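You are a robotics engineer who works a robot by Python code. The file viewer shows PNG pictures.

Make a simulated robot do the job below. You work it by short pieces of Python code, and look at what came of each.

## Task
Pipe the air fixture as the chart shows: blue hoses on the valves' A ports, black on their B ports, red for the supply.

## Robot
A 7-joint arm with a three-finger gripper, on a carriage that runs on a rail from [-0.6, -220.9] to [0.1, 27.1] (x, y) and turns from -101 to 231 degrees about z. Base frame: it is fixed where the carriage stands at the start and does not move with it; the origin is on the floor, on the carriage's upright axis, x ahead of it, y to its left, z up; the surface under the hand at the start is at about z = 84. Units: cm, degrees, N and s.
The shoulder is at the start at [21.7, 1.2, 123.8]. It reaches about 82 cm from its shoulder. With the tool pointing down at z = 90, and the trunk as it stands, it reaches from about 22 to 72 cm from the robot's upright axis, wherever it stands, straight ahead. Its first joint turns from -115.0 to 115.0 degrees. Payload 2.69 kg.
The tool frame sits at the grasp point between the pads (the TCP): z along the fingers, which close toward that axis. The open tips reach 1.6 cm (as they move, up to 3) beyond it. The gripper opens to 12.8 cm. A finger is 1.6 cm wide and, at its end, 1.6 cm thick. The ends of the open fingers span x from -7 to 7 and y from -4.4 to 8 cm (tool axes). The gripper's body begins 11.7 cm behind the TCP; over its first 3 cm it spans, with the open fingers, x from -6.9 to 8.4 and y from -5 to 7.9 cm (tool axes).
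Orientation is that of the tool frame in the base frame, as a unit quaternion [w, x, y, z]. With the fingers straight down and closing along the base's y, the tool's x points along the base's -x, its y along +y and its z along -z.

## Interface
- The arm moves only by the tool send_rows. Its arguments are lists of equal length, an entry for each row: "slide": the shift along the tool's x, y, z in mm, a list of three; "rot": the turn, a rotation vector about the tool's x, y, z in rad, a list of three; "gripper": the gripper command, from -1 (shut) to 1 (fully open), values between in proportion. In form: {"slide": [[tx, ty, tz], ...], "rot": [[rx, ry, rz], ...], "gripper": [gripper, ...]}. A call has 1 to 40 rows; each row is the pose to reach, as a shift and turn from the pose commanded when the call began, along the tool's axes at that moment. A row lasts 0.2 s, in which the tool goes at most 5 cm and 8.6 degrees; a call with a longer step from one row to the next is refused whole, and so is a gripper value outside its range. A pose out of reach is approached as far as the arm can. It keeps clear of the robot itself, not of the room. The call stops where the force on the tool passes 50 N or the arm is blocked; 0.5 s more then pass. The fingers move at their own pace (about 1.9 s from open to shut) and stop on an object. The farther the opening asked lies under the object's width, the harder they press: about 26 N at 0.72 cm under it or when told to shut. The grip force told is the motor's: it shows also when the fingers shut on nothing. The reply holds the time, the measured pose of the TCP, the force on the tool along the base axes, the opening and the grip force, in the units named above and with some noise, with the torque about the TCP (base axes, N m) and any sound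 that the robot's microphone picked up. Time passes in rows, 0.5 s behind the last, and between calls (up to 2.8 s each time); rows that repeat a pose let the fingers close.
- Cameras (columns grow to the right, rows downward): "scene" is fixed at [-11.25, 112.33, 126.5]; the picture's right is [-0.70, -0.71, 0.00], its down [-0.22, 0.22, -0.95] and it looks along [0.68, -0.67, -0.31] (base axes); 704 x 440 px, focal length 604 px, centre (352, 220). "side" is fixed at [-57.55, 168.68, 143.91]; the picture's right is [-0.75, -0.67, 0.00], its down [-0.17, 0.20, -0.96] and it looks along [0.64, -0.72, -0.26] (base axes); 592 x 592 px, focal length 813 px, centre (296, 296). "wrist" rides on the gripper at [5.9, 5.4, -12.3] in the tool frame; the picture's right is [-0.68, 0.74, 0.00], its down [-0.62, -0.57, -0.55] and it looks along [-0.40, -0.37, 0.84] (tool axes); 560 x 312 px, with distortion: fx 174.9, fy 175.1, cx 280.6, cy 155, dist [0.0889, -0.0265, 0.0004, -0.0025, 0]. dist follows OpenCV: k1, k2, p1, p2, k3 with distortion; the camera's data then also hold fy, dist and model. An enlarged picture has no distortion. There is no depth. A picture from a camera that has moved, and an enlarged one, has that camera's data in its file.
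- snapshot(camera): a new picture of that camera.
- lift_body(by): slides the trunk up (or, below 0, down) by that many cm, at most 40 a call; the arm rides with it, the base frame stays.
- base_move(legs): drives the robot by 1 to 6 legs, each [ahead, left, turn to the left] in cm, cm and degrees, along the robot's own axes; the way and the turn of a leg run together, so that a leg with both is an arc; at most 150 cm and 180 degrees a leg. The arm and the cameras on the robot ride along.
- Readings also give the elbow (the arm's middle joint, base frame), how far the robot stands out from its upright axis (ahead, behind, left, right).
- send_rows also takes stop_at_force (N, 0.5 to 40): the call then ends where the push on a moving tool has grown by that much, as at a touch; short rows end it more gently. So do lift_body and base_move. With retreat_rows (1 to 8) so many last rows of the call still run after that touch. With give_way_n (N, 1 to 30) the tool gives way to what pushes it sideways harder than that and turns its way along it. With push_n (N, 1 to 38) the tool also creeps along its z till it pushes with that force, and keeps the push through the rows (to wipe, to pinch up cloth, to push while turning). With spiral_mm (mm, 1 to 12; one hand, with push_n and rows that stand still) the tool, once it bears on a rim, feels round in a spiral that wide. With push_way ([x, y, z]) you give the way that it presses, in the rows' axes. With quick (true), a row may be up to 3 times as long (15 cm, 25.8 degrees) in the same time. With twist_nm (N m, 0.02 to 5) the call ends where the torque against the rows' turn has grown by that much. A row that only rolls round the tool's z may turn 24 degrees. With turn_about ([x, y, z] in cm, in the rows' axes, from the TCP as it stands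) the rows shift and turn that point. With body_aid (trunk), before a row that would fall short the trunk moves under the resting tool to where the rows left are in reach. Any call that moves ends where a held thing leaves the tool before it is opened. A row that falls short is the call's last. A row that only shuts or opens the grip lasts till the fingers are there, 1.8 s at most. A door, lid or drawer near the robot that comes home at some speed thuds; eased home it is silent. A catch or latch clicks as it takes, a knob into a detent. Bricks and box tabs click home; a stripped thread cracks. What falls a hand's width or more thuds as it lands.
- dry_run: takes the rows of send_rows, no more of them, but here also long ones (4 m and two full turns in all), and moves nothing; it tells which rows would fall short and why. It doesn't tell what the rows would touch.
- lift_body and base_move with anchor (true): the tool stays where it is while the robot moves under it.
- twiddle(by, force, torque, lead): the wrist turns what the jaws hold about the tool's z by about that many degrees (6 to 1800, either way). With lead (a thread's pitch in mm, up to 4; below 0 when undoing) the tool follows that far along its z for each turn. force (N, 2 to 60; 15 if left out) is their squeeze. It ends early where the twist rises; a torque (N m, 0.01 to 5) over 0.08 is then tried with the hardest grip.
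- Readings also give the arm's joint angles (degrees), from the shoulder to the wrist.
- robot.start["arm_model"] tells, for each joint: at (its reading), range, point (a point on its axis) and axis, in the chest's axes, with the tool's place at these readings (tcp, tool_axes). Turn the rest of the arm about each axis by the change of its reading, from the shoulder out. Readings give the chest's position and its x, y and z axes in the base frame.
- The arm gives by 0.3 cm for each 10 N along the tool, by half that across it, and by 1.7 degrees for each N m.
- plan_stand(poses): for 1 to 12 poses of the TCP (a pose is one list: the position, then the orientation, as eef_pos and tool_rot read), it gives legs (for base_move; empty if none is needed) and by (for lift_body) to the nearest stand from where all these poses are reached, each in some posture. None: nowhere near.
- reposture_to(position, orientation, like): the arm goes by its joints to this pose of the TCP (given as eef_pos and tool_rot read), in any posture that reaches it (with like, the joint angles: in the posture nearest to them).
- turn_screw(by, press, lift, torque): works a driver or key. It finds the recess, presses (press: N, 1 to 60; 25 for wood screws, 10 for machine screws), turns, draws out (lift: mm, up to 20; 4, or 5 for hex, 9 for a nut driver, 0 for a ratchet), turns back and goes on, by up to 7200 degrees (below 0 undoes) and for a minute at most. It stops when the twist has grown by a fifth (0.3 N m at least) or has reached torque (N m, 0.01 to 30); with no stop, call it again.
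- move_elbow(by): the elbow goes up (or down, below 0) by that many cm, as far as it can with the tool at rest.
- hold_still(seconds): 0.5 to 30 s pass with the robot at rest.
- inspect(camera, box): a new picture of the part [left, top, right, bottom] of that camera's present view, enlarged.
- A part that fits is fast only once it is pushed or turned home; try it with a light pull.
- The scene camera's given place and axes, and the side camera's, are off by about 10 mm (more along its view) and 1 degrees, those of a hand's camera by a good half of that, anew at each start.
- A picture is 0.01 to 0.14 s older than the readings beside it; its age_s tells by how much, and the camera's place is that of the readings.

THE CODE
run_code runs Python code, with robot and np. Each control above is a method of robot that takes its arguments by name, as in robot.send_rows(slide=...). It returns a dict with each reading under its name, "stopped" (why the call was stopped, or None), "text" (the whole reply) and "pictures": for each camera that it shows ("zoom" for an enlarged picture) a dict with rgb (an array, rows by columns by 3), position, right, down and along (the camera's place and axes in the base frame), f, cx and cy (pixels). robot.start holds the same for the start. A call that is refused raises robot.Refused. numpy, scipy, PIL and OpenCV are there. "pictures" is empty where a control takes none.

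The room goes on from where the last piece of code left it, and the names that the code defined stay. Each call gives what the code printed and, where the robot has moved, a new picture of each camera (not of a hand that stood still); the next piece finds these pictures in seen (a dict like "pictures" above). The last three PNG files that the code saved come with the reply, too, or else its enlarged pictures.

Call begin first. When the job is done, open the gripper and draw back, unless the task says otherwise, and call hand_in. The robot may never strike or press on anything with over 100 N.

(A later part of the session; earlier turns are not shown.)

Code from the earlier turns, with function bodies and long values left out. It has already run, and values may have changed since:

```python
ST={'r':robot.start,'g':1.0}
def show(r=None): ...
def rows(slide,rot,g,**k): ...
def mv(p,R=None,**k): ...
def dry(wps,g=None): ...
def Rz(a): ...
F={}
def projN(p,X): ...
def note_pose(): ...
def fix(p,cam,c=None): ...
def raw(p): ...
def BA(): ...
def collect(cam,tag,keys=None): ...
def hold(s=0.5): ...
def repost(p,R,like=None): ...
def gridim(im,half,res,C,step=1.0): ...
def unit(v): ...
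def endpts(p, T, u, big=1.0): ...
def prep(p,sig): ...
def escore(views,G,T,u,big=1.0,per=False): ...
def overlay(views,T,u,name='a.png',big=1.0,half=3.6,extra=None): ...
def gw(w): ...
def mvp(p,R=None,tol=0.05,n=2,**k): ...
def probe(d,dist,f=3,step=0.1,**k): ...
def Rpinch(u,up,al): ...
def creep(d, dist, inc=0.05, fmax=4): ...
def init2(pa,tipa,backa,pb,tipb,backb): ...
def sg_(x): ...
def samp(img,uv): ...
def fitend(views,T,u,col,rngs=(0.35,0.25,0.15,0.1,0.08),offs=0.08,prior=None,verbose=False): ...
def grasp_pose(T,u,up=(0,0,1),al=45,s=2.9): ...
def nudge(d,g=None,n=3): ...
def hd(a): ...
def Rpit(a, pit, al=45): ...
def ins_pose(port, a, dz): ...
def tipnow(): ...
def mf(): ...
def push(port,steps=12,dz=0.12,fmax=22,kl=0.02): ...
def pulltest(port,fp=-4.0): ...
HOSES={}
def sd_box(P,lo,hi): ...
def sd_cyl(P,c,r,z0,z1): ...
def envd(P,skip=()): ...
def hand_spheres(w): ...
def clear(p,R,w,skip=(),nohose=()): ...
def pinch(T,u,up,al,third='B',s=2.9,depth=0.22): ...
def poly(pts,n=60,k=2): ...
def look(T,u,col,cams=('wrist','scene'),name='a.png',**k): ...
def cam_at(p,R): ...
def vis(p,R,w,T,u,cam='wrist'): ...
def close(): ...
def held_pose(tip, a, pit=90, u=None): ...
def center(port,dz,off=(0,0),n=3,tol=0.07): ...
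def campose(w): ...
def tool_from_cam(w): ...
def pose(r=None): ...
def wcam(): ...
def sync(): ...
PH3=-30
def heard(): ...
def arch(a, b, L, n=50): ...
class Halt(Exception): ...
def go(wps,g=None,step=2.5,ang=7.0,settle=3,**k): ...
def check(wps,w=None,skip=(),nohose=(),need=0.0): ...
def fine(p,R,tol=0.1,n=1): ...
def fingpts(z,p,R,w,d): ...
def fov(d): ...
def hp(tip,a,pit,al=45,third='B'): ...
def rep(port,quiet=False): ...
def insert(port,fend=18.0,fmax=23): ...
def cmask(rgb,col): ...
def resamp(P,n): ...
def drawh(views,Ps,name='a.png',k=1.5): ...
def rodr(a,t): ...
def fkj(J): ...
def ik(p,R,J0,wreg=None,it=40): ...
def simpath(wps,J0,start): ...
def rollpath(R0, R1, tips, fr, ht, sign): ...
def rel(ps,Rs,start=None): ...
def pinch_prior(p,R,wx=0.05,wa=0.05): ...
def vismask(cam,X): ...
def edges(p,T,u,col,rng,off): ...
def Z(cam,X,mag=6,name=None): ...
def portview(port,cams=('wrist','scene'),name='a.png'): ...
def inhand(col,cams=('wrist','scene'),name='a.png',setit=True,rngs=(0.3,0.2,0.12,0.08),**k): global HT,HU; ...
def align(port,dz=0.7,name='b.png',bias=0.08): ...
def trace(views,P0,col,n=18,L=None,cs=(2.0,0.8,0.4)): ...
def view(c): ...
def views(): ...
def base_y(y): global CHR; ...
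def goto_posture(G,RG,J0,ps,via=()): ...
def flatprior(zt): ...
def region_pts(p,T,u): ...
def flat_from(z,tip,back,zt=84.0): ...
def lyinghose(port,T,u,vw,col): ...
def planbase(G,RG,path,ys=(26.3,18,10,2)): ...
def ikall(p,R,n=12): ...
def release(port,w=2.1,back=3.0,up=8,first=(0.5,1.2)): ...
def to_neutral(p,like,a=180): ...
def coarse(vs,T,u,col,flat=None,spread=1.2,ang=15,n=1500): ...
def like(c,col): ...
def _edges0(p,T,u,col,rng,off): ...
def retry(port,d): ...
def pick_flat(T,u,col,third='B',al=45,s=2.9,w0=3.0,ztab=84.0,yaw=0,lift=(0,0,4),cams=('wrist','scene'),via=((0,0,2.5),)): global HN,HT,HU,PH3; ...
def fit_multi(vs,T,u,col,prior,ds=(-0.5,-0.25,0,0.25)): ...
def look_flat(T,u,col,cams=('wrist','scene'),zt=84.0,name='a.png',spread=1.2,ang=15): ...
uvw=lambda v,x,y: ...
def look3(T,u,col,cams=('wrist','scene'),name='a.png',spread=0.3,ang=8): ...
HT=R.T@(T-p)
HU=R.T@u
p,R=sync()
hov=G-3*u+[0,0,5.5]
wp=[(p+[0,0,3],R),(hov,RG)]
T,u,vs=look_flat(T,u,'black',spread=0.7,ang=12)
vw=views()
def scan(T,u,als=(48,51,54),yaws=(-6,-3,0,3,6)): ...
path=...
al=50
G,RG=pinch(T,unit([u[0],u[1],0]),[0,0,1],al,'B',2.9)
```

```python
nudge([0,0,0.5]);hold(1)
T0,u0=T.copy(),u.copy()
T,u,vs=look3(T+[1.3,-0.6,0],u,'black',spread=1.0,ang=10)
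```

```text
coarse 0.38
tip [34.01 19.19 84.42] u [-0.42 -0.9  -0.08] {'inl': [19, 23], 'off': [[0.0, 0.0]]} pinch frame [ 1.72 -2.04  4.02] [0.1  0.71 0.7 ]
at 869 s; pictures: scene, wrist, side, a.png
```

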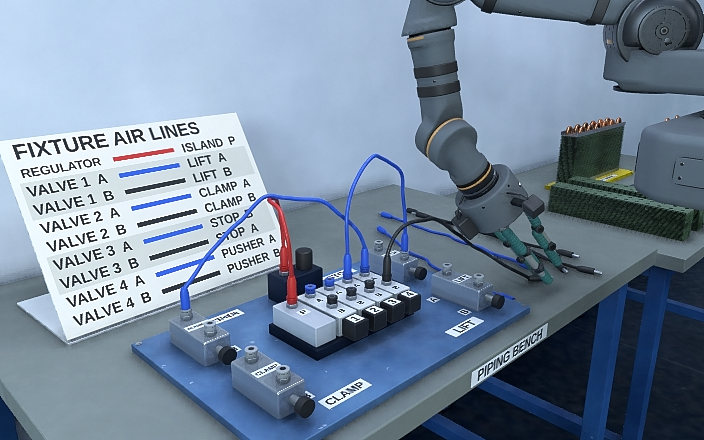

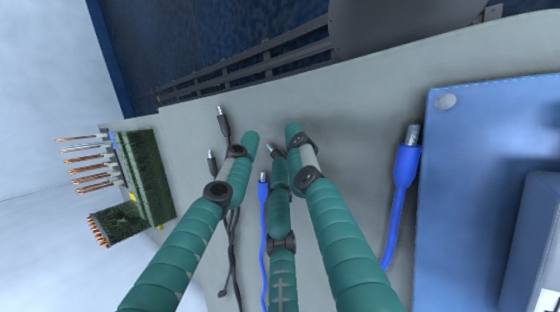

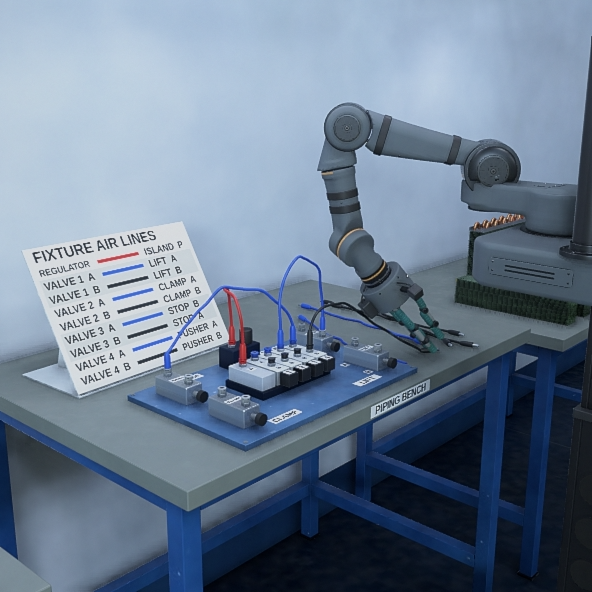

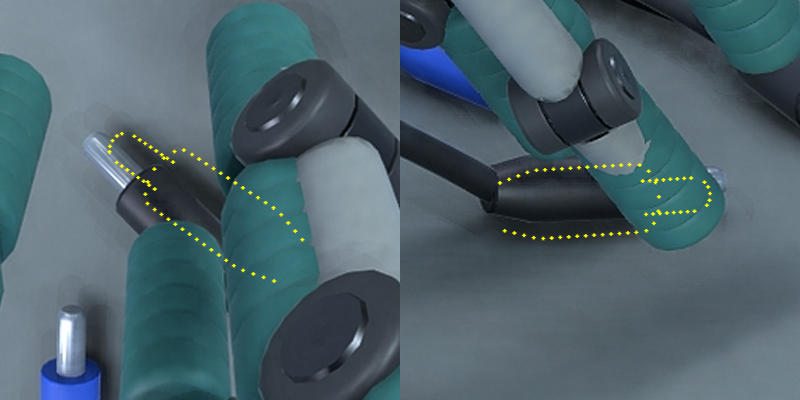

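```python
p,R=sync();T=np.array([34.3,19,84.6]);u=hd(-118)
G,RG=pinch(T,u,[0,0,1],66,'B');hov=G-2*u+[0,0,4]
wp=[(p+[0,0,2],R),(hov,RG)];check(wp,nohose=('4B',));go(wp,g=gw(5),step=1);hold(1.5);print(vis(*sync(),5,T,u))
T,u,vs=look_flat(T,u,'black',spread=1.2,ang=12)
vw=views();HOSES['4B']=lyinghose('4B',T,u,vw,'black');print(HOSES['4B'][::8])
scan(T,u,(60,66,72),(0,))
```

```text
path clear [(2.64, 'table'), (5.1, 'fLIFTA'), (4.3, '3A', 'body')] | every row is in reach
1.0
coarse 0.66
tip [34.39 19.17 84.54] u [-0.58 -0.81 -0.01] {'inl': [45, 57], 'off': [[-0.09, 0.01]]}
[[44.66 50.42 94.25]
 [44.43 48.18 97.77]
 [43.16 44.61 99.45]
 [41.87 40.69 98.9 ]
 [41.08 37.06 96.95]
 [40.51 33.61 94.62]
 [39.7  30.45 91.97]
 [38.64 27.58 89.09]
 [37.55 24.59 86.34]]
60 [(0, (0.3, 'body'), 6.0)]
66 [(0, (0.8, 'finger'), 7.7)]
72 [(0, (0.9, 'finger'), 9.3)]
at 872 s; pictures: scene, wrist, side, a.png
```

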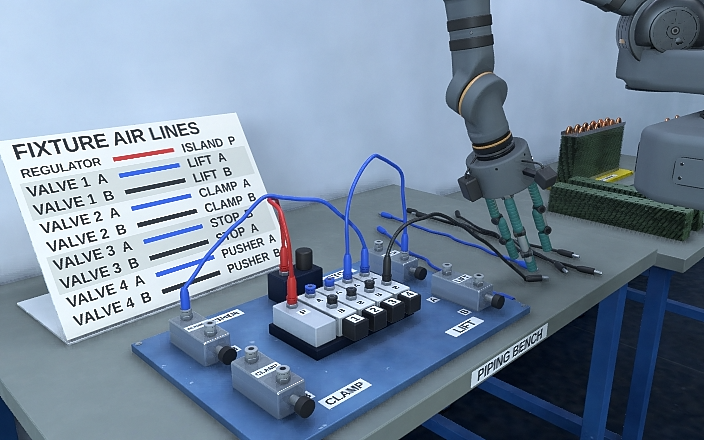

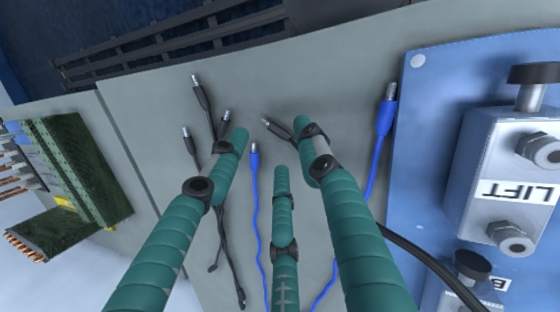

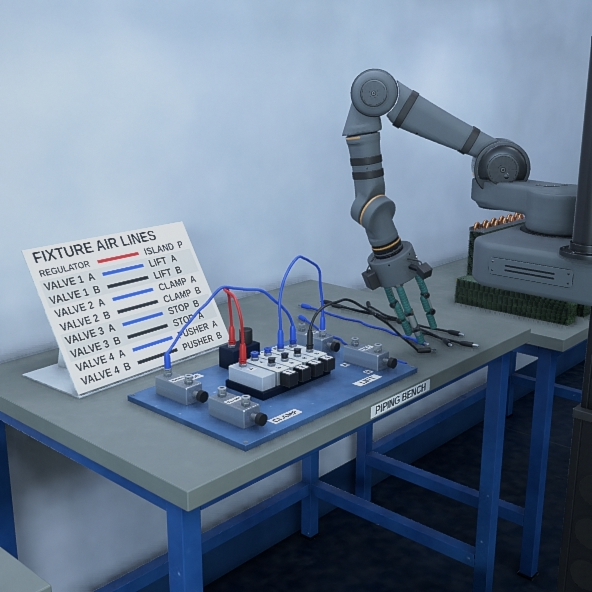

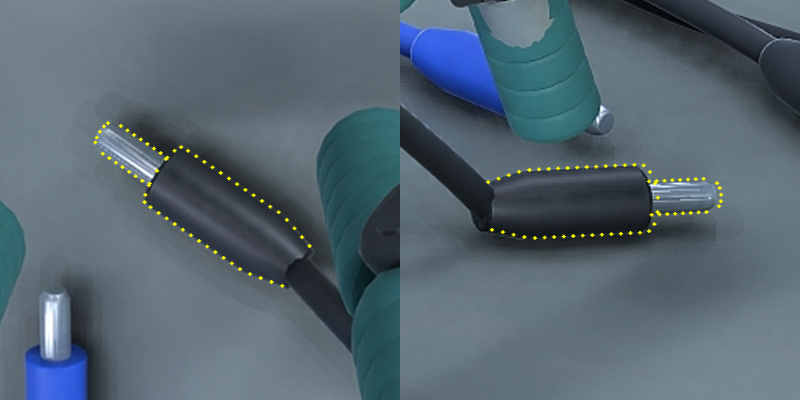

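```python
from PIL import Image
vw=views()
Image.fromarray(vw[0]['rgb']).resize((1120,624)).save('a.png');Image.fromarray(vw[1]['rgb']).resize((1408,880)).save('b.png')
```

```text
at 872 s; pictures: a.png, b.png
```

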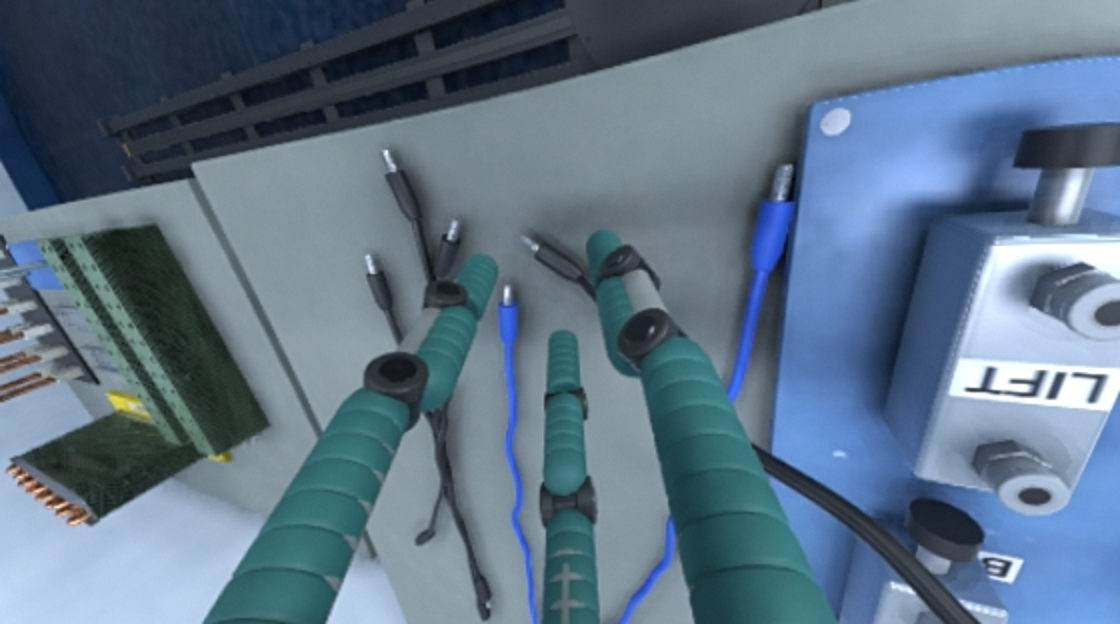

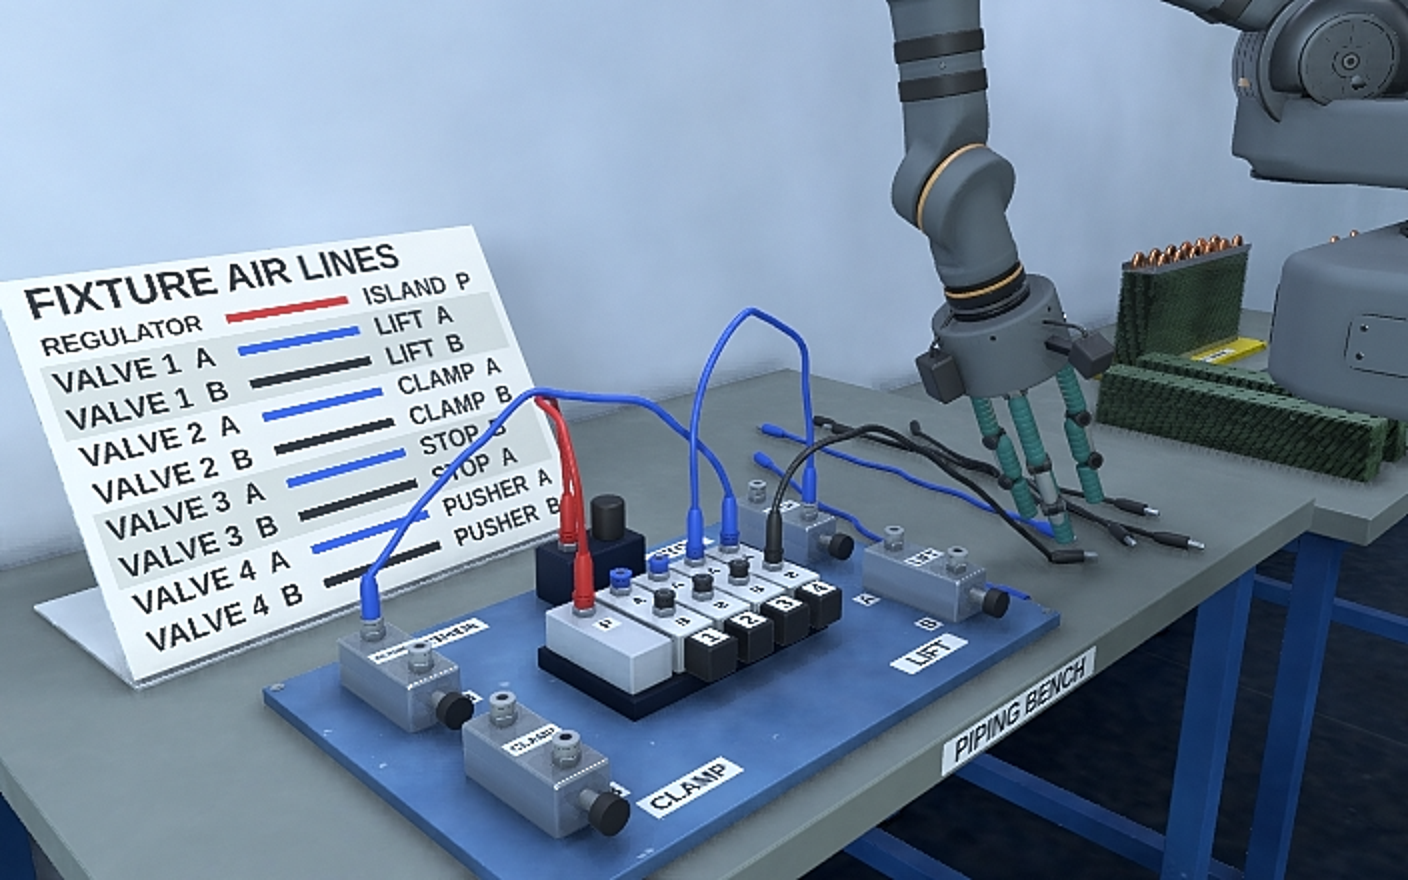

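```python
T,u,vs=look_flat(T,u,'black',('wrist','scene'),spread=0.4,ang=8)
for al in (66,60,55,52,49,46):
    G,RG=pinch(T,u,[0,0,1],al,'B')
    print(al,[ (w,dz,clear(G+[0,0,dz],RG,w)) for w,dz in ((2.6,0.6),(2.2,0.25),(1.6,0))])
print(pose()[0],G)
```

```text
coarse 0.65
tip [34.38 19.17 84.54] u [-0.59 -0.81 -0.01] {'inl': [44, 55], 'off': [[-0.1, 0.01]]}
66 [(2.6, 0.6, ((0.63, 'table'), (8.3, 'fLIFTA'), (1.2, '4B', 'finger'))), (2.2, 0.25, ((0.32, 'table'), (8.0, 'fLIFTA'), (1.0, '4B', 'finger'))), (1.6, 0, ((0.13, 'table'), (7.9, 'fLIFTA'), (0.8, '4B', 'finger')))]
60 [(2.6, 0.6, ((0.55, 'table'), (6.7, 'fLIFTA'), (0.7, '4B', 'body'))), (2.2, 0.25, ((0.25, 'table'), (6.4, 'fLIFTA'), (0.5, '4B', 'body'))), (1.6, 0, ((0.07, 'table'), (6.2, 'fLIFTA'), (0.4, '4B', 'body')))]
55 [(2.6, 0.6, ((0.49, 'table'), (5.3, 'fLIFTA'), (0.2, '4B', 'body'))), (2.2, 0.25, ((0.19, 'table'), (5.0, 'fLIFTA'), (0.1, '4B', 'body'))), (1.6, 0, ((0.03, 'table'), (4.9, 'fLIFTA'), (0.1, '4B', 'body')))]
52 [(2.6, 0.6, ((0.45, 'table'), (4.5, 'fLIFTA'), (0.3, '4B', 'body'))), (2.2, 0.25, ((0.16, 'table'), (4.3, 'fLIFTA'), (0.3, '4B', 'body'))), (1.6, 0, ((0.0, 'table'), (4.1, 'fLIFTA'), (0.3, '4B', 'body')))]
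49 [(2.6, 0.6, ((0.42, 'table'), (3.7, 'fLIFTA'), (0.2, '4B', 'body'))), (2.2, 0.25, ((0.13, 'table'), (3.5, 'fLIFTA'), (-0.0, '4B', 'body'))), (1.6, 0, ((-0.02, 'table'), (3.3, 'fLIFTA'), (-0.1, '4B', 'body')))]
46 [(2.6, 0.6, ((0.38, 'table'), (3.0, 'fLIFTA'), (-0.3, '4B', 'body'))), (2.2, 0.25, ((0.1, 'table'), (2.8, 'fLIFTA'), (-0.6, '4B', 'body'))), (1.6, 0, ((-0.04, 'table'), (2.7, 'fLIFTA'), (-0.7, '4B', 'body')))]
[36.68 23.71 91.28] [36.84 22.58 87.08]
at 872 s; pictures: a.png
```

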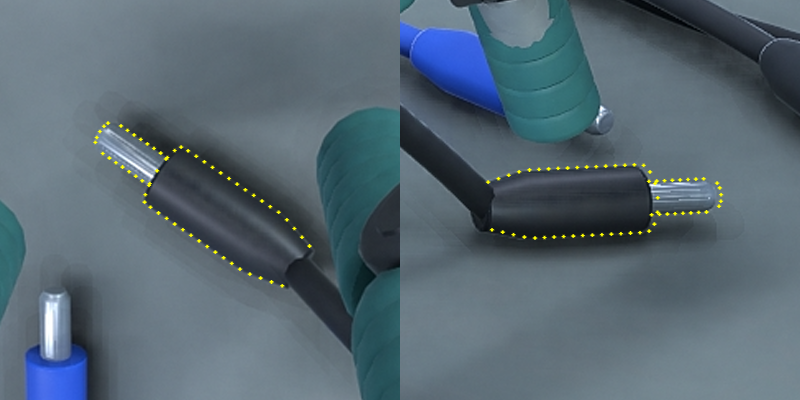

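```python
G,RG=pinch(T,u,[0,0,1],64,'B');sync()
wp=[(G+[0,0,2.5],RG),(G+[0,0,0.65],RG)]
check(wp,2.7)
go(wp,g=gw(2.7),step=0.6,stop_at_force=5);hold(0.5)
T,u,vs=look_flat(T,u,'black',('wrist','scene'),spread=0.4,ang=8)
p,R=pose();Q=R@Rz(PH3-90);print(Q.T@(T-2.9*u-p),Q.T@u)
```

```text
path clear [(0.64, 'table'), (7.8, 'fLIFTA'), (1.2, '4B', 'finger')] | every row is in reach
coarse 0.28
tip [34.43 19.35 84.56] u [-0.58 -0.81 -0.01] {'inl': [35, 36], 'off': [[0.03, 0.0]]}
[-0.23 -1.13  3.19] [-0.    0.9   0.44]
at 875 s; pictures: scene, wrist, side, a.png
```

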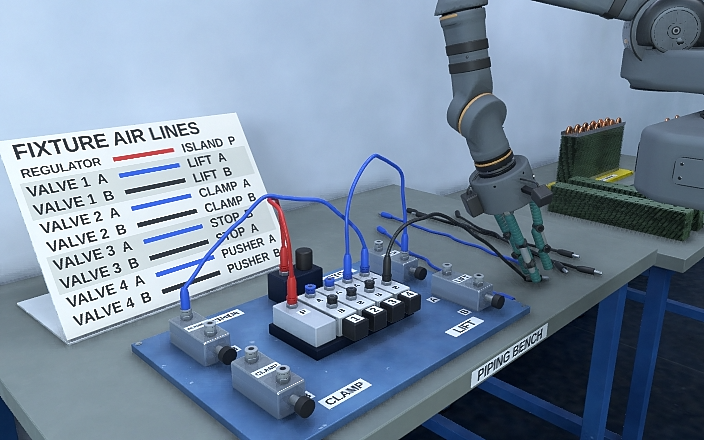

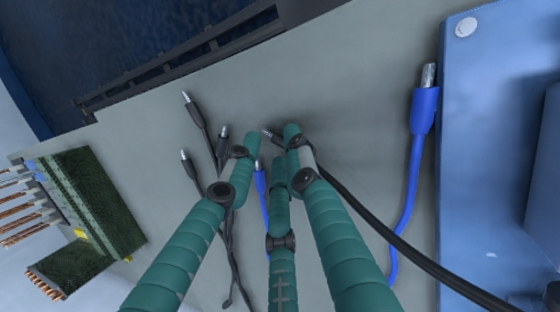

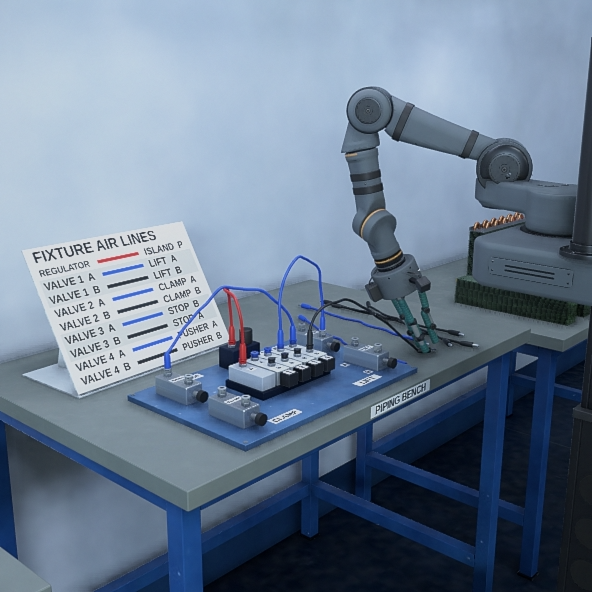

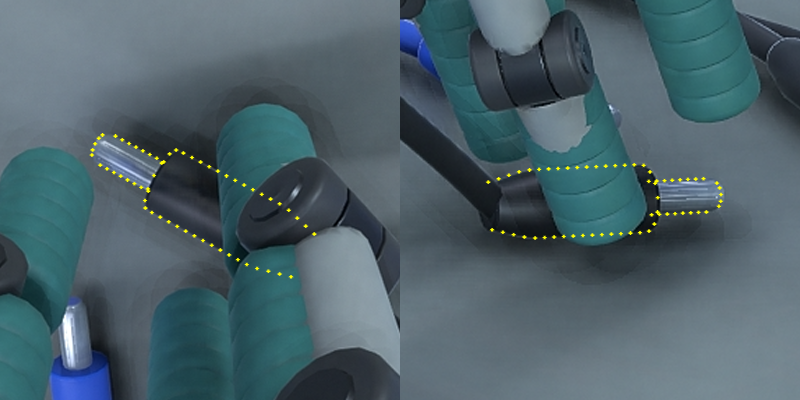

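```python
u=unit([u[0],u[1],0]);T[2]=84.6
G,RG=pinch(T,u,[0,0,1],64,'B');sync()
go([(G+[0,0,0.55],RG)],g=gw(2.0),step=0.3,stop_at_force=4)
wp=[(pinch(T,u,[0,0,1],al,'B')[0]+[0,0,0.28],pinch(T,u,[0,0,1],al,'B')[1]) for al in (64,60,56,52,49)]
go(wp,step=0.3,ang=2,stop_at_force=4);hold(0.5);show()
T2,u2,vs=look3(T,u,'black')
```

```text
t 879.9 p [36.89 22.56 87.42] z [-0.39 -0.53 -0.76] y [-0.48  0.82 -0.32] F [-0.4, -0.2, -0.2] T [0.0, 0.01, 0.02] w 1.99 ff 0.1 J [-0.7, -27.6, 71.1, 114.6, -39.3, 41.6, 22.7] stop None {}
coarse 0.33
tip [34.43 19.23 84.51] u [-0.58 -0.81 -0.02] {'inl': [31, 36], 'off': [[-0.03, -0.0]]} pinch frame [ 0.02 -0.96  3.02] [0.   0.74 0.67]
at 880 s; pictures: scene, wrist, side, a.png
```

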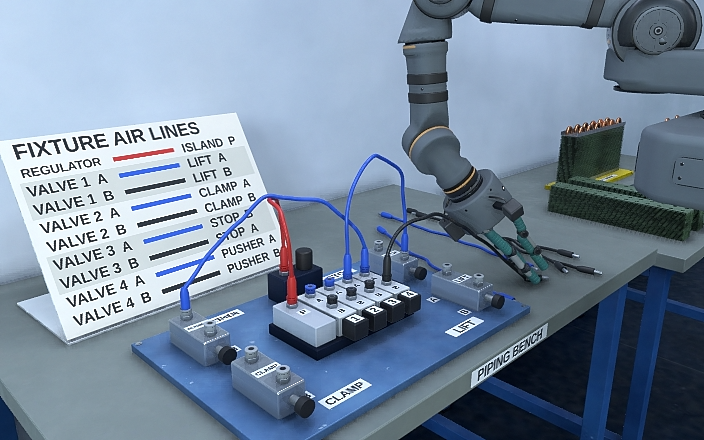

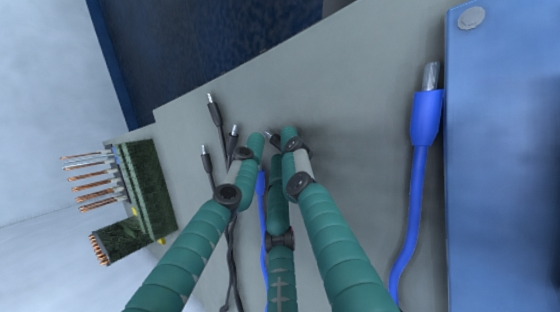

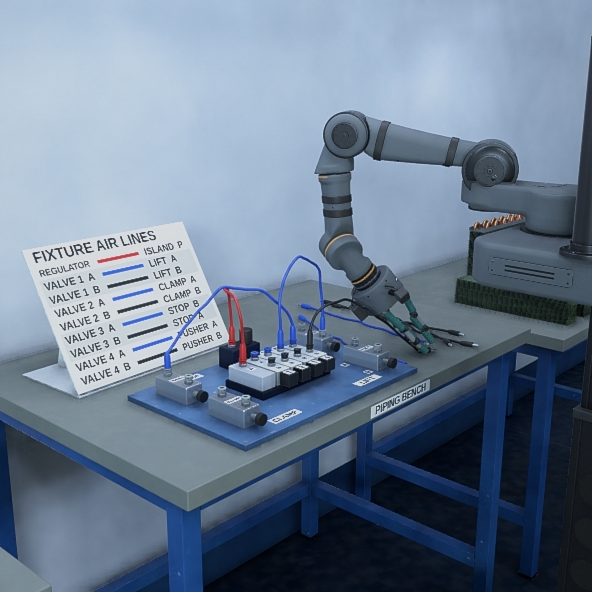

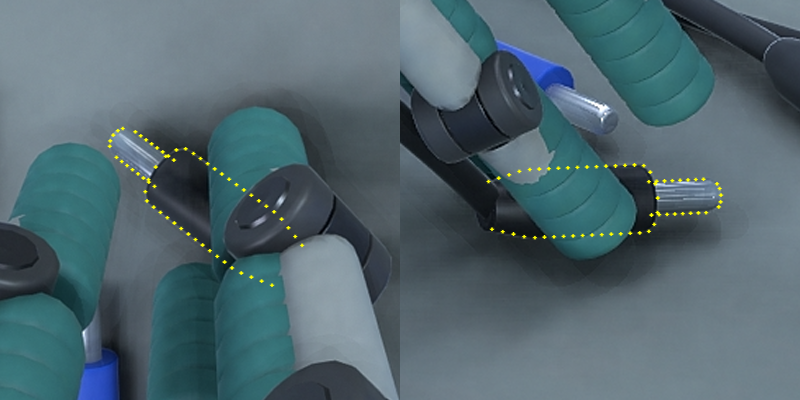

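```python
def close_flat(T2,u2,col,s=2.9,lift=(0,0,3),cams=('wrist','scene'),dist=0.8):
    global HT,HU
    probe([0,0,-1],dist,2.5,0.06);nudge([0,0,-0.06]);print('touch',sync()[0],mf())
    rows([[0,0,0]]*3,[[0,0,0]]*3,[-1]*3);show()
    p,R=sync();HT=R.T@(T2-p);HU=R.T@u2
    Qz=Rz(PH3-90);HT=HT-Qz[:,0]*(Qz[:,0]@(HT-s*HU))
    if ST['r']['width']<1.2: raise Halt('missed')
    mv(p+np.array(lift),R,step=0.7)
    return inhand(col,cams)
T2[2]=84.6;u2=unit([u2[0],u2[1],0])
im=close_flat(T2,u2,'black')
```

```text
touch [36.93 22.61 87.23] [0.6  0.48 2.85]
t 883.2 p [36.81 22.72 87.28] z [-0.39 -0.53 -0.76] y [-0.48  0.81 -0.32] F [0.7, 0.6, -0.1] T [0.0, -0.02, -0.03] w 1.58 ff 25.7 J [-0.8, -27.6, 71.7, 114.0, -39.3, 41.6, 22.9] stop None {}
tip [34.41 19.29 87.72] u [-0.57 -0.82  0.06] {'inl': [17, 29], 'off': [[0.01, -0.07]]} | pinch pt [-0.03 -0.73  2.8 ] u [0.02 0.79 0.61] angle 52.7 moved [ 0.12 -0.1  -0.  ]
at 885 s; pictures: scene, wrist, side, a.png
```

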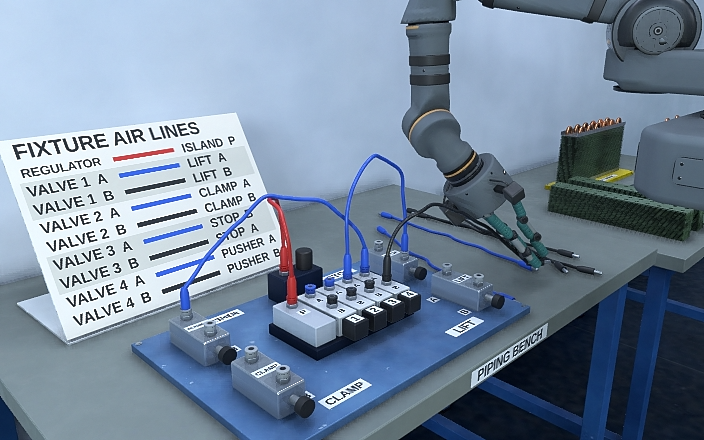

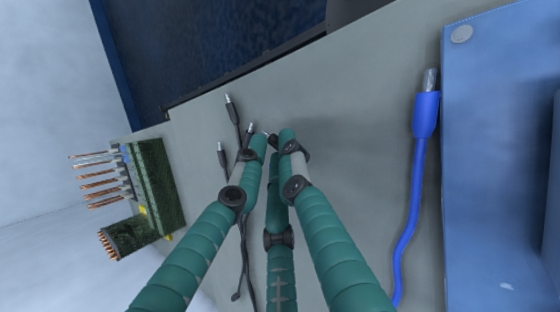

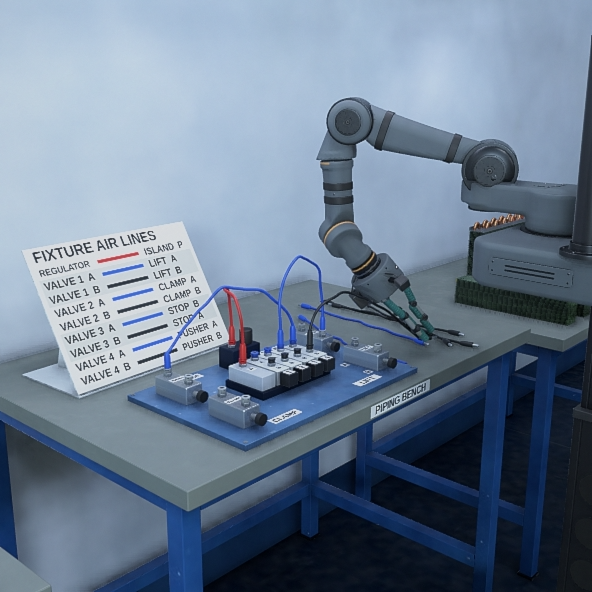

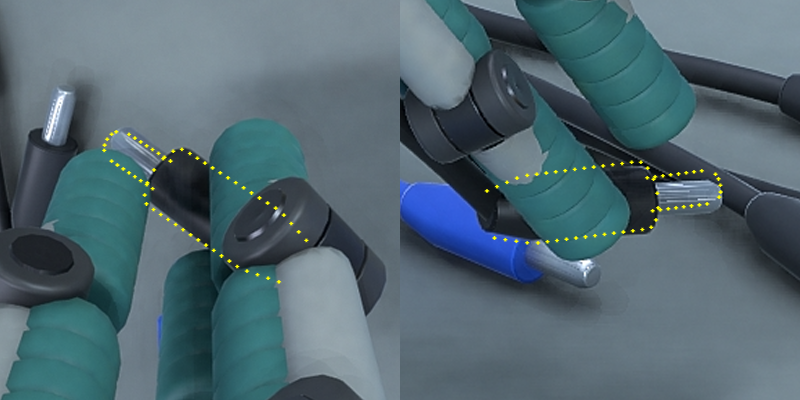

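```python
HT,HU=ST['oldH'];HOSES.pop('4B')
sync()
wpA=[held_pose([33,23,93],236,0),held_pose([37,33,104],215,25),held_pose([39,45,109],195,55),held_pose([40,60,108],178,80),held_pose([46,73,101],172,90),held_pose(F['PUSHB']+[0,0,1.8],172)]
check(wpA,1.6)
go(wpA[:3],step=1.5,ang=5,stop_at_force=8);show()
im=inhand('black',setit=False)
```

```text
path clear [(2.43, 'fPUSHB'), (5.8, 'fLIFTA'), (3.2, '3A', 'body')] | every row is in reach
t 899.5 p [ 39.16  45.04 113.97] z [ 0.24  0.07 -0.97] y [0.24 0.96 0.13] F [-0.8, -0.3, -1.1] T [0.01, -0.01, 0.0] w 1.58 ff 25.8 J [-24.2, -23.9, -8.4, 143.6, -23.7, 38.8, 63.9] stop None {}
tip [ 38.64  44.93 108.99] u [-0.56 -0.14 -0.82] {'inl': [28, 44], 'off': [[-0.05, -0.02]]} | pinch pt [-0.   -0.73  2.81] u [-0.01  0.76  0.65] angle 49.4 moved [ 0.06 -0.    0.14]
at 899 s; pictures: scene, wrist, side, a.png
```

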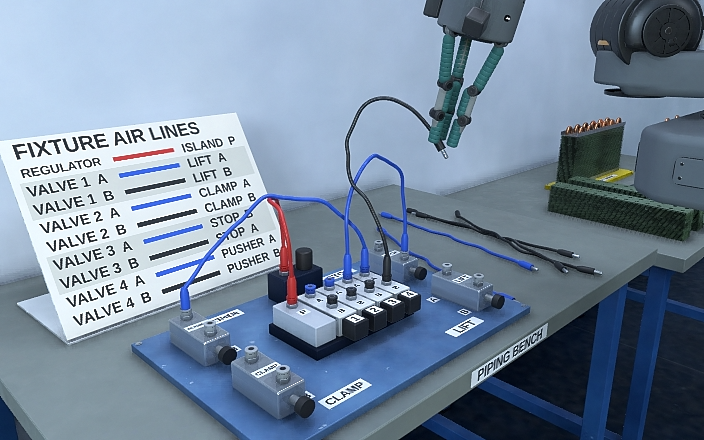

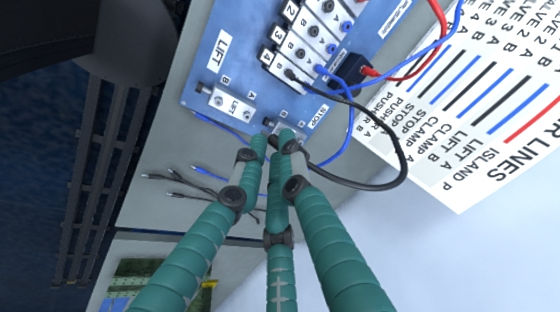

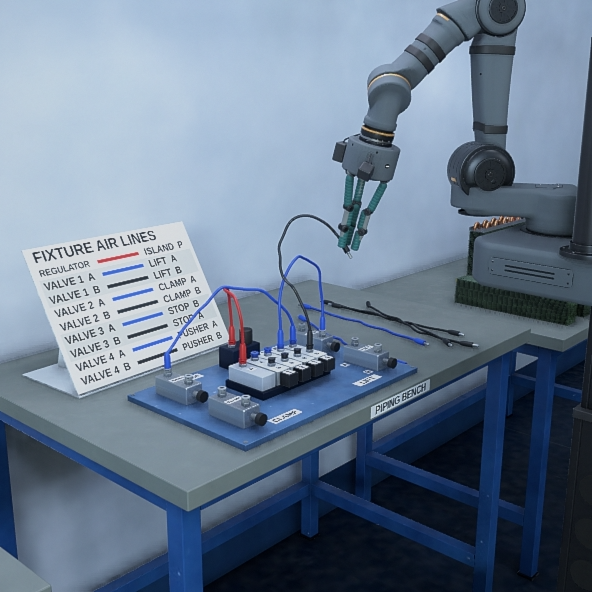

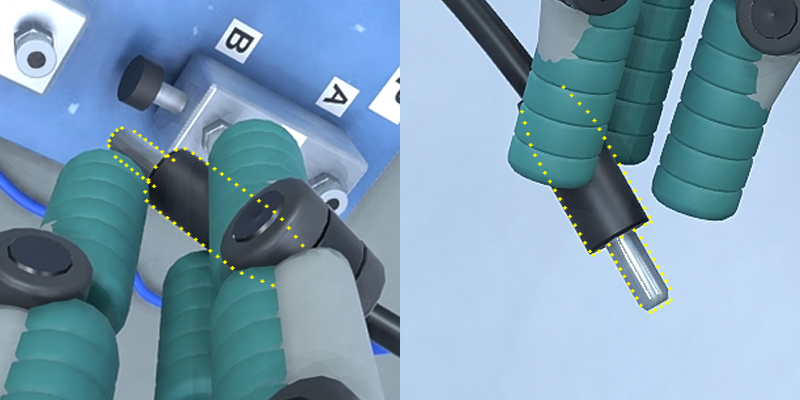

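```python
im=inhand('black')
wpA=[held_pose([40,60,108],178,80),held_pose([46,73,101],172,90),held_pose(F['PUSHB']+[0,0,4],172),held_pose(F['PUSHB']+[0,0,1.8],172)]
check(wpA,1.6)
go(wpA,step=1.3,ang=5,stop_at_force=8);show()
im=inhand('black',setit=False)
```

```text
tip [ 38.65  44.93 108.99] u [-0.56 -0.14 -0.82] {'inl': [28, 44], 'off': [[-0.05, -0.02]]} | pinch pt [-0.   -0.73  2.81] u [-0.    0.76  0.65] angle 49.3 moved [ 0.05 -0.    0.14]
path clear [(2.58, 'fPUSHB'), (10.4, 'fCLAMPB'), (4.6, '4A', 'finger')] | every row is in reach
t 917.3 p [48.63 77.32 96.28] z [ 0.75 -0.11 -0.66] y [0.45 0.81 0.37] F [-0.3, 0.2, 0.0] T [0.02, 0.02, -0.03] w 1.58 ff 26.0 J [-64.9, -5.7, 73.8, 68.3, -85.2, 61.7, 143.8] stop None {}
tip [51.15 76.88 91.98] u [-0.02 -0.   -1.  ] {'inl': [29, 26], 'off': [[-0.03, -0.03]]} | pinch pt [-0.01 -0.74  2.83] u [0.   0.77 0.64] angle 49.9 moved [ 0.   -0.02 -0.01]
at 920 s; pictures: scene, wrist, side, a.png
```

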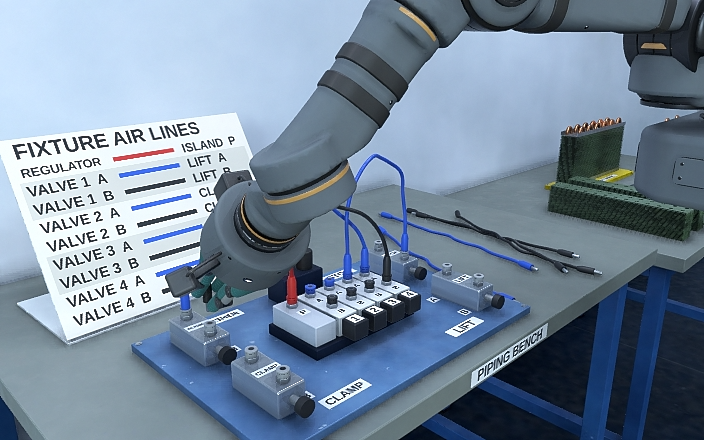

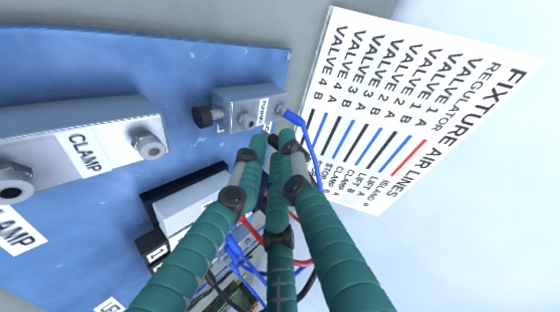

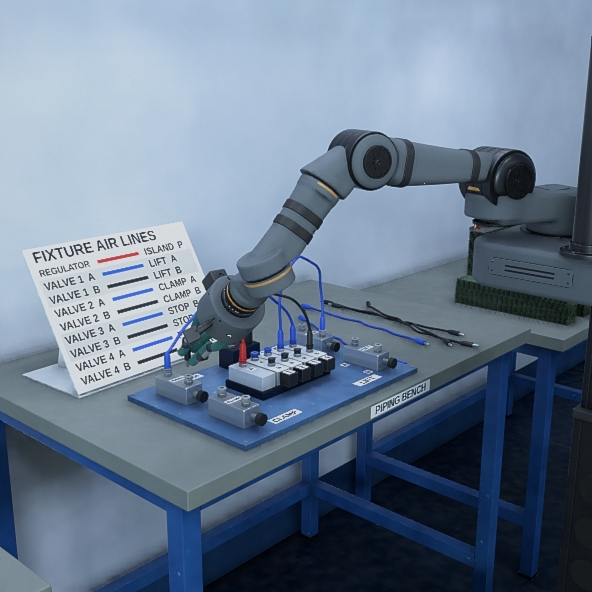

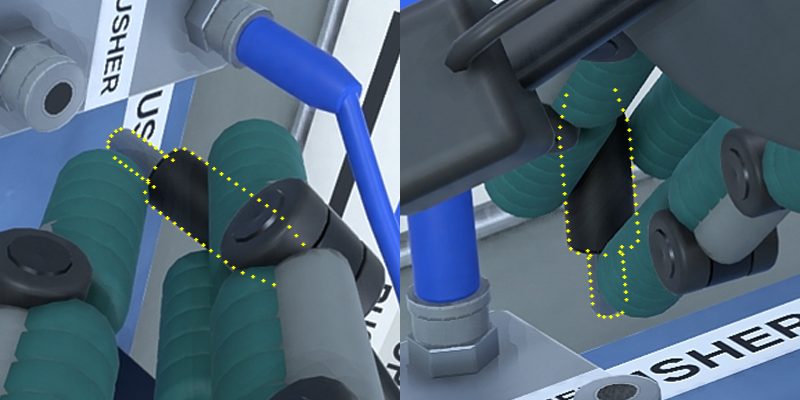

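```python
align('PUSHB');snap=insert('PUSHB');_=portview('PUSHB')
```

```text
hole off [ 0.05 -0.    0.  ] 52.4 True correct by [ 0.08 -0.12  0.  ] dz 0.8
hole off [-0.08  0.05  0.  ] 45.6 True correct by [-0.03 -0.    0.  ] dz 0.74
  d 0.47 xy 0.07 -0.03 F 0.1 -0.5 -0.0 w 1.58  
  d 0.47 xy 0.14 -0.04 F -0.0 -0.9 3.4 w 1.58  
  d 0.46 xy 0.21 0.08 F -0.1 -1.4 4.8 w 1.58  
  d 0.87 xy 0.14 -0.01 F -0.2 -0.7 4.3 w 1.58  
  d 0.91 xy 0.02 0.02 F 1.1 -0.2 6.3 w 1.58  
  d 1.10 xy 0.16 -0.07 F -0.5 -0.6 10.1 w 1.58  
  d 1.13 xy 0.16 -0.06 F -0.4 -0.8 11.9 w 1.58  
  d 1.12 xy 0.21 -0.02 F -0.7 -1.0 14.4 w 1.58  
  d 1.16 xy 0.21 -0.00 F -0.7 -1.3 16.3 w 1.58  
  d 1.45 xy 0.18 0.09 F -0.3 -1.0 12.0 w 1.58 ['heard: snap'] 
  d 1.45 xy 0.19 0.09 F 0.6 -0.2 16.1 w 1.58  
  d 1.45 xy 0.20 0.07 F 0.7 -0.7 19.1 w 1.58  
  d 1.54 xy 0.09 0.00 F 0.7 -0.7 19.1 w 1.58  
SNAP True
tip-port [ 0.09  0.   -1.54] u [ 0.02  0.   -1.  ]
at 946 s; pictures: scene, wrist, side, b.png, a.png
```

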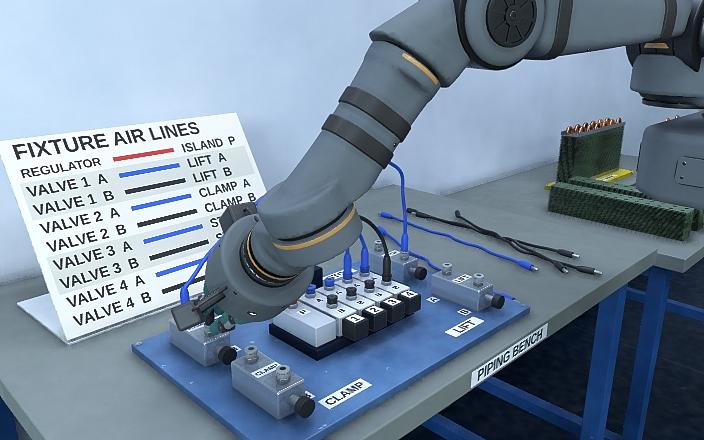

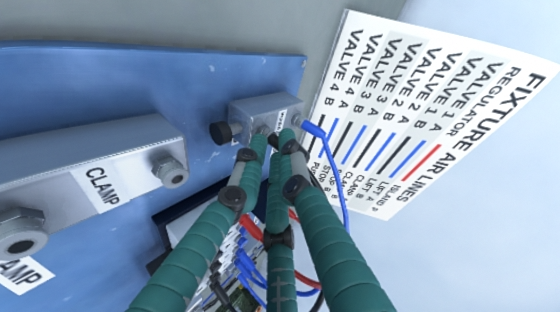

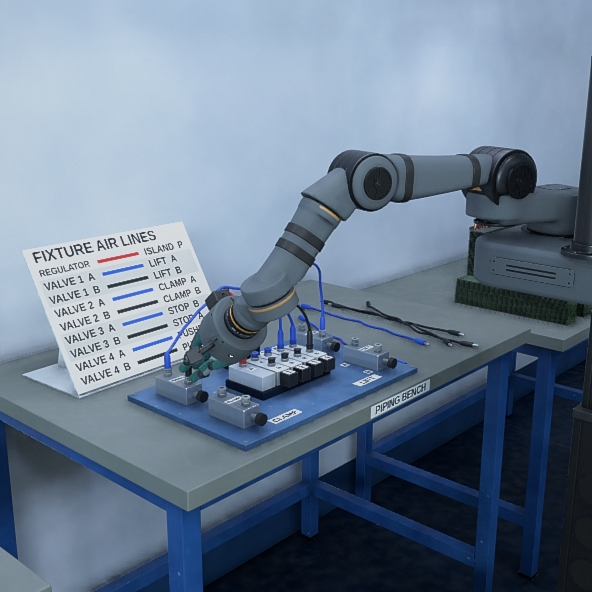

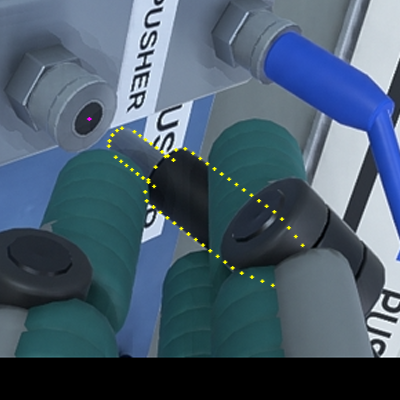

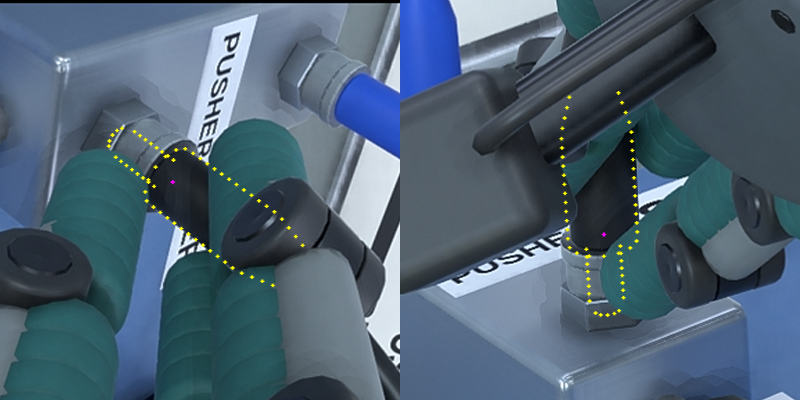

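```python
pulltest('PUSHB')
d=-(tipnow()[0]-F['PUSHB'])[2]
if mf()[2]<-3.5 and d>0.9: release('PUSHB')
```

```text
d 1.45 xy 0.20 0.07 F 1.0 0.2 11.2 w 1.58  
  d 1.44 xy 0.18 0.08 F 0.5 1.1 3.7 w 1.58  
  d 1.46 xy 0.12 0.01 F -0.6 1.3 -0.1 w 1.58  
  d 1.46 xy 0.12 0.01 F -2.0 1.6 -5.2 w 1.58  
path clear [(0.86, 'fPUSHB'), (7.8, 'fCLAMPB'), (5.3, '4A', 'finger')] | every row is in reach
t 957.5 p [ 44.19  77.73 104.44] z [ 0.75 -0.11 -0.65] y [0.45 0.81 0.37] F [-0.1, -0.3, -1.3] T [0.03, 0.02, 0.03] w 2.1 ff 0.0 J [-66.1, -9.9, 59.5, 78.6, -81.8, 67.9, 139.1] stop None {}
at 958 s; pictures: scene, wrist, side
```

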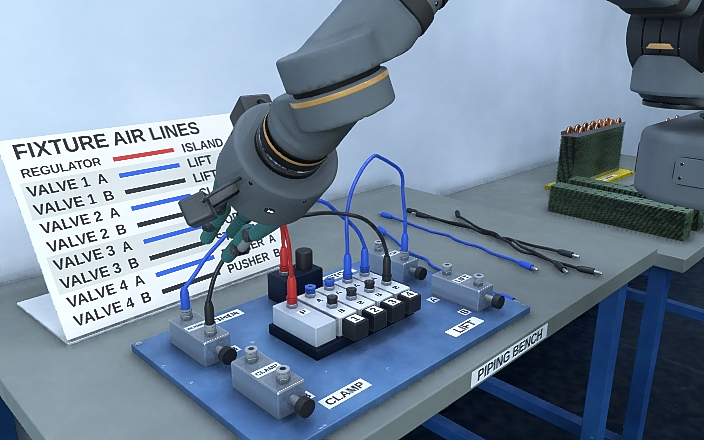

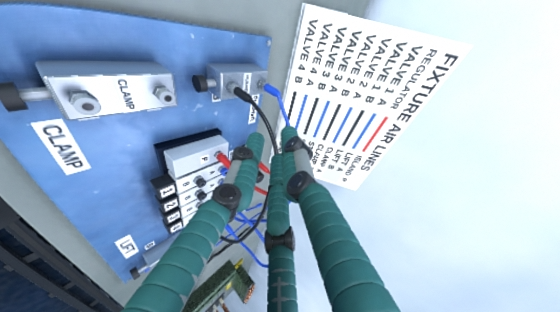

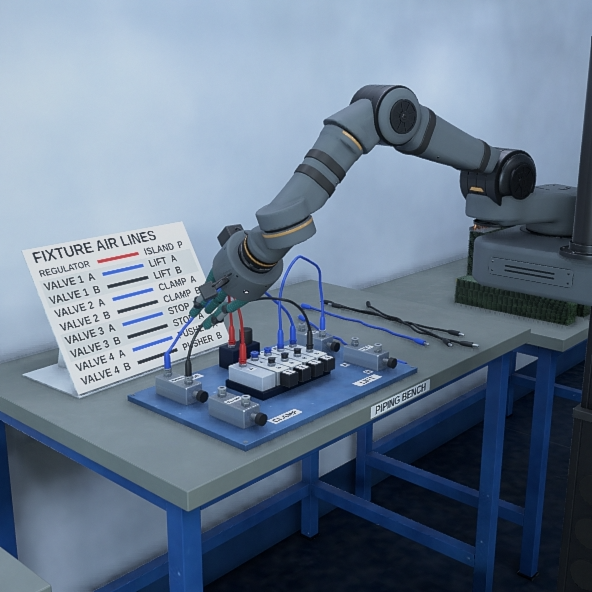

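```python
vwA=views()
HOSES['4B']=arch('4B','PUSHB',36.3)
wp=[hp([40,68,106],175,80),hp([37,52,106],180,60)]
check(wp,2.1)
go(wp,step=2,ang=6,stop_at_force=8);hold();vw=views()
P=trace([vwA[0]]+vw,HOSES['4B'],'black',L=36.3);print(np.round(P,1).tolist())
drawh(vw[:2],[resamp(P,40)],k=2)
```

```text
path clear [(9.95, 'sPUSHB'), (19.4, 'fCLAMPB'), (5.0, '4B', 'finger')] | every row is in reach
[[44.7, 50.4, 94.3], [44.6, 51.2, 96.2], [44.6, 52.2, 98.0], [45.0, 53.5, 99.7], [45.4, 55.1, 100.9], [45.9, 57.0, 101.7], [46.4, 58.9, 102.3], [46.8, 61.0, 102.6], [47.3, 63.1, 102.8], [47.8, 65.1, 102.7], [48.3, 67.1, 102.5], [48.9, 69.1, 102.2], [49.6, 71.0, 101.5], [50.1, 72.8, 100.5], [50.6, 74.3, 99.0], [50.9, 75.4, 97.3], [51.0, 76.3, 95.4], [51.1, 76.9, 93.4]]
at 970 s; pictures: scene, wrist, side, a.png
```

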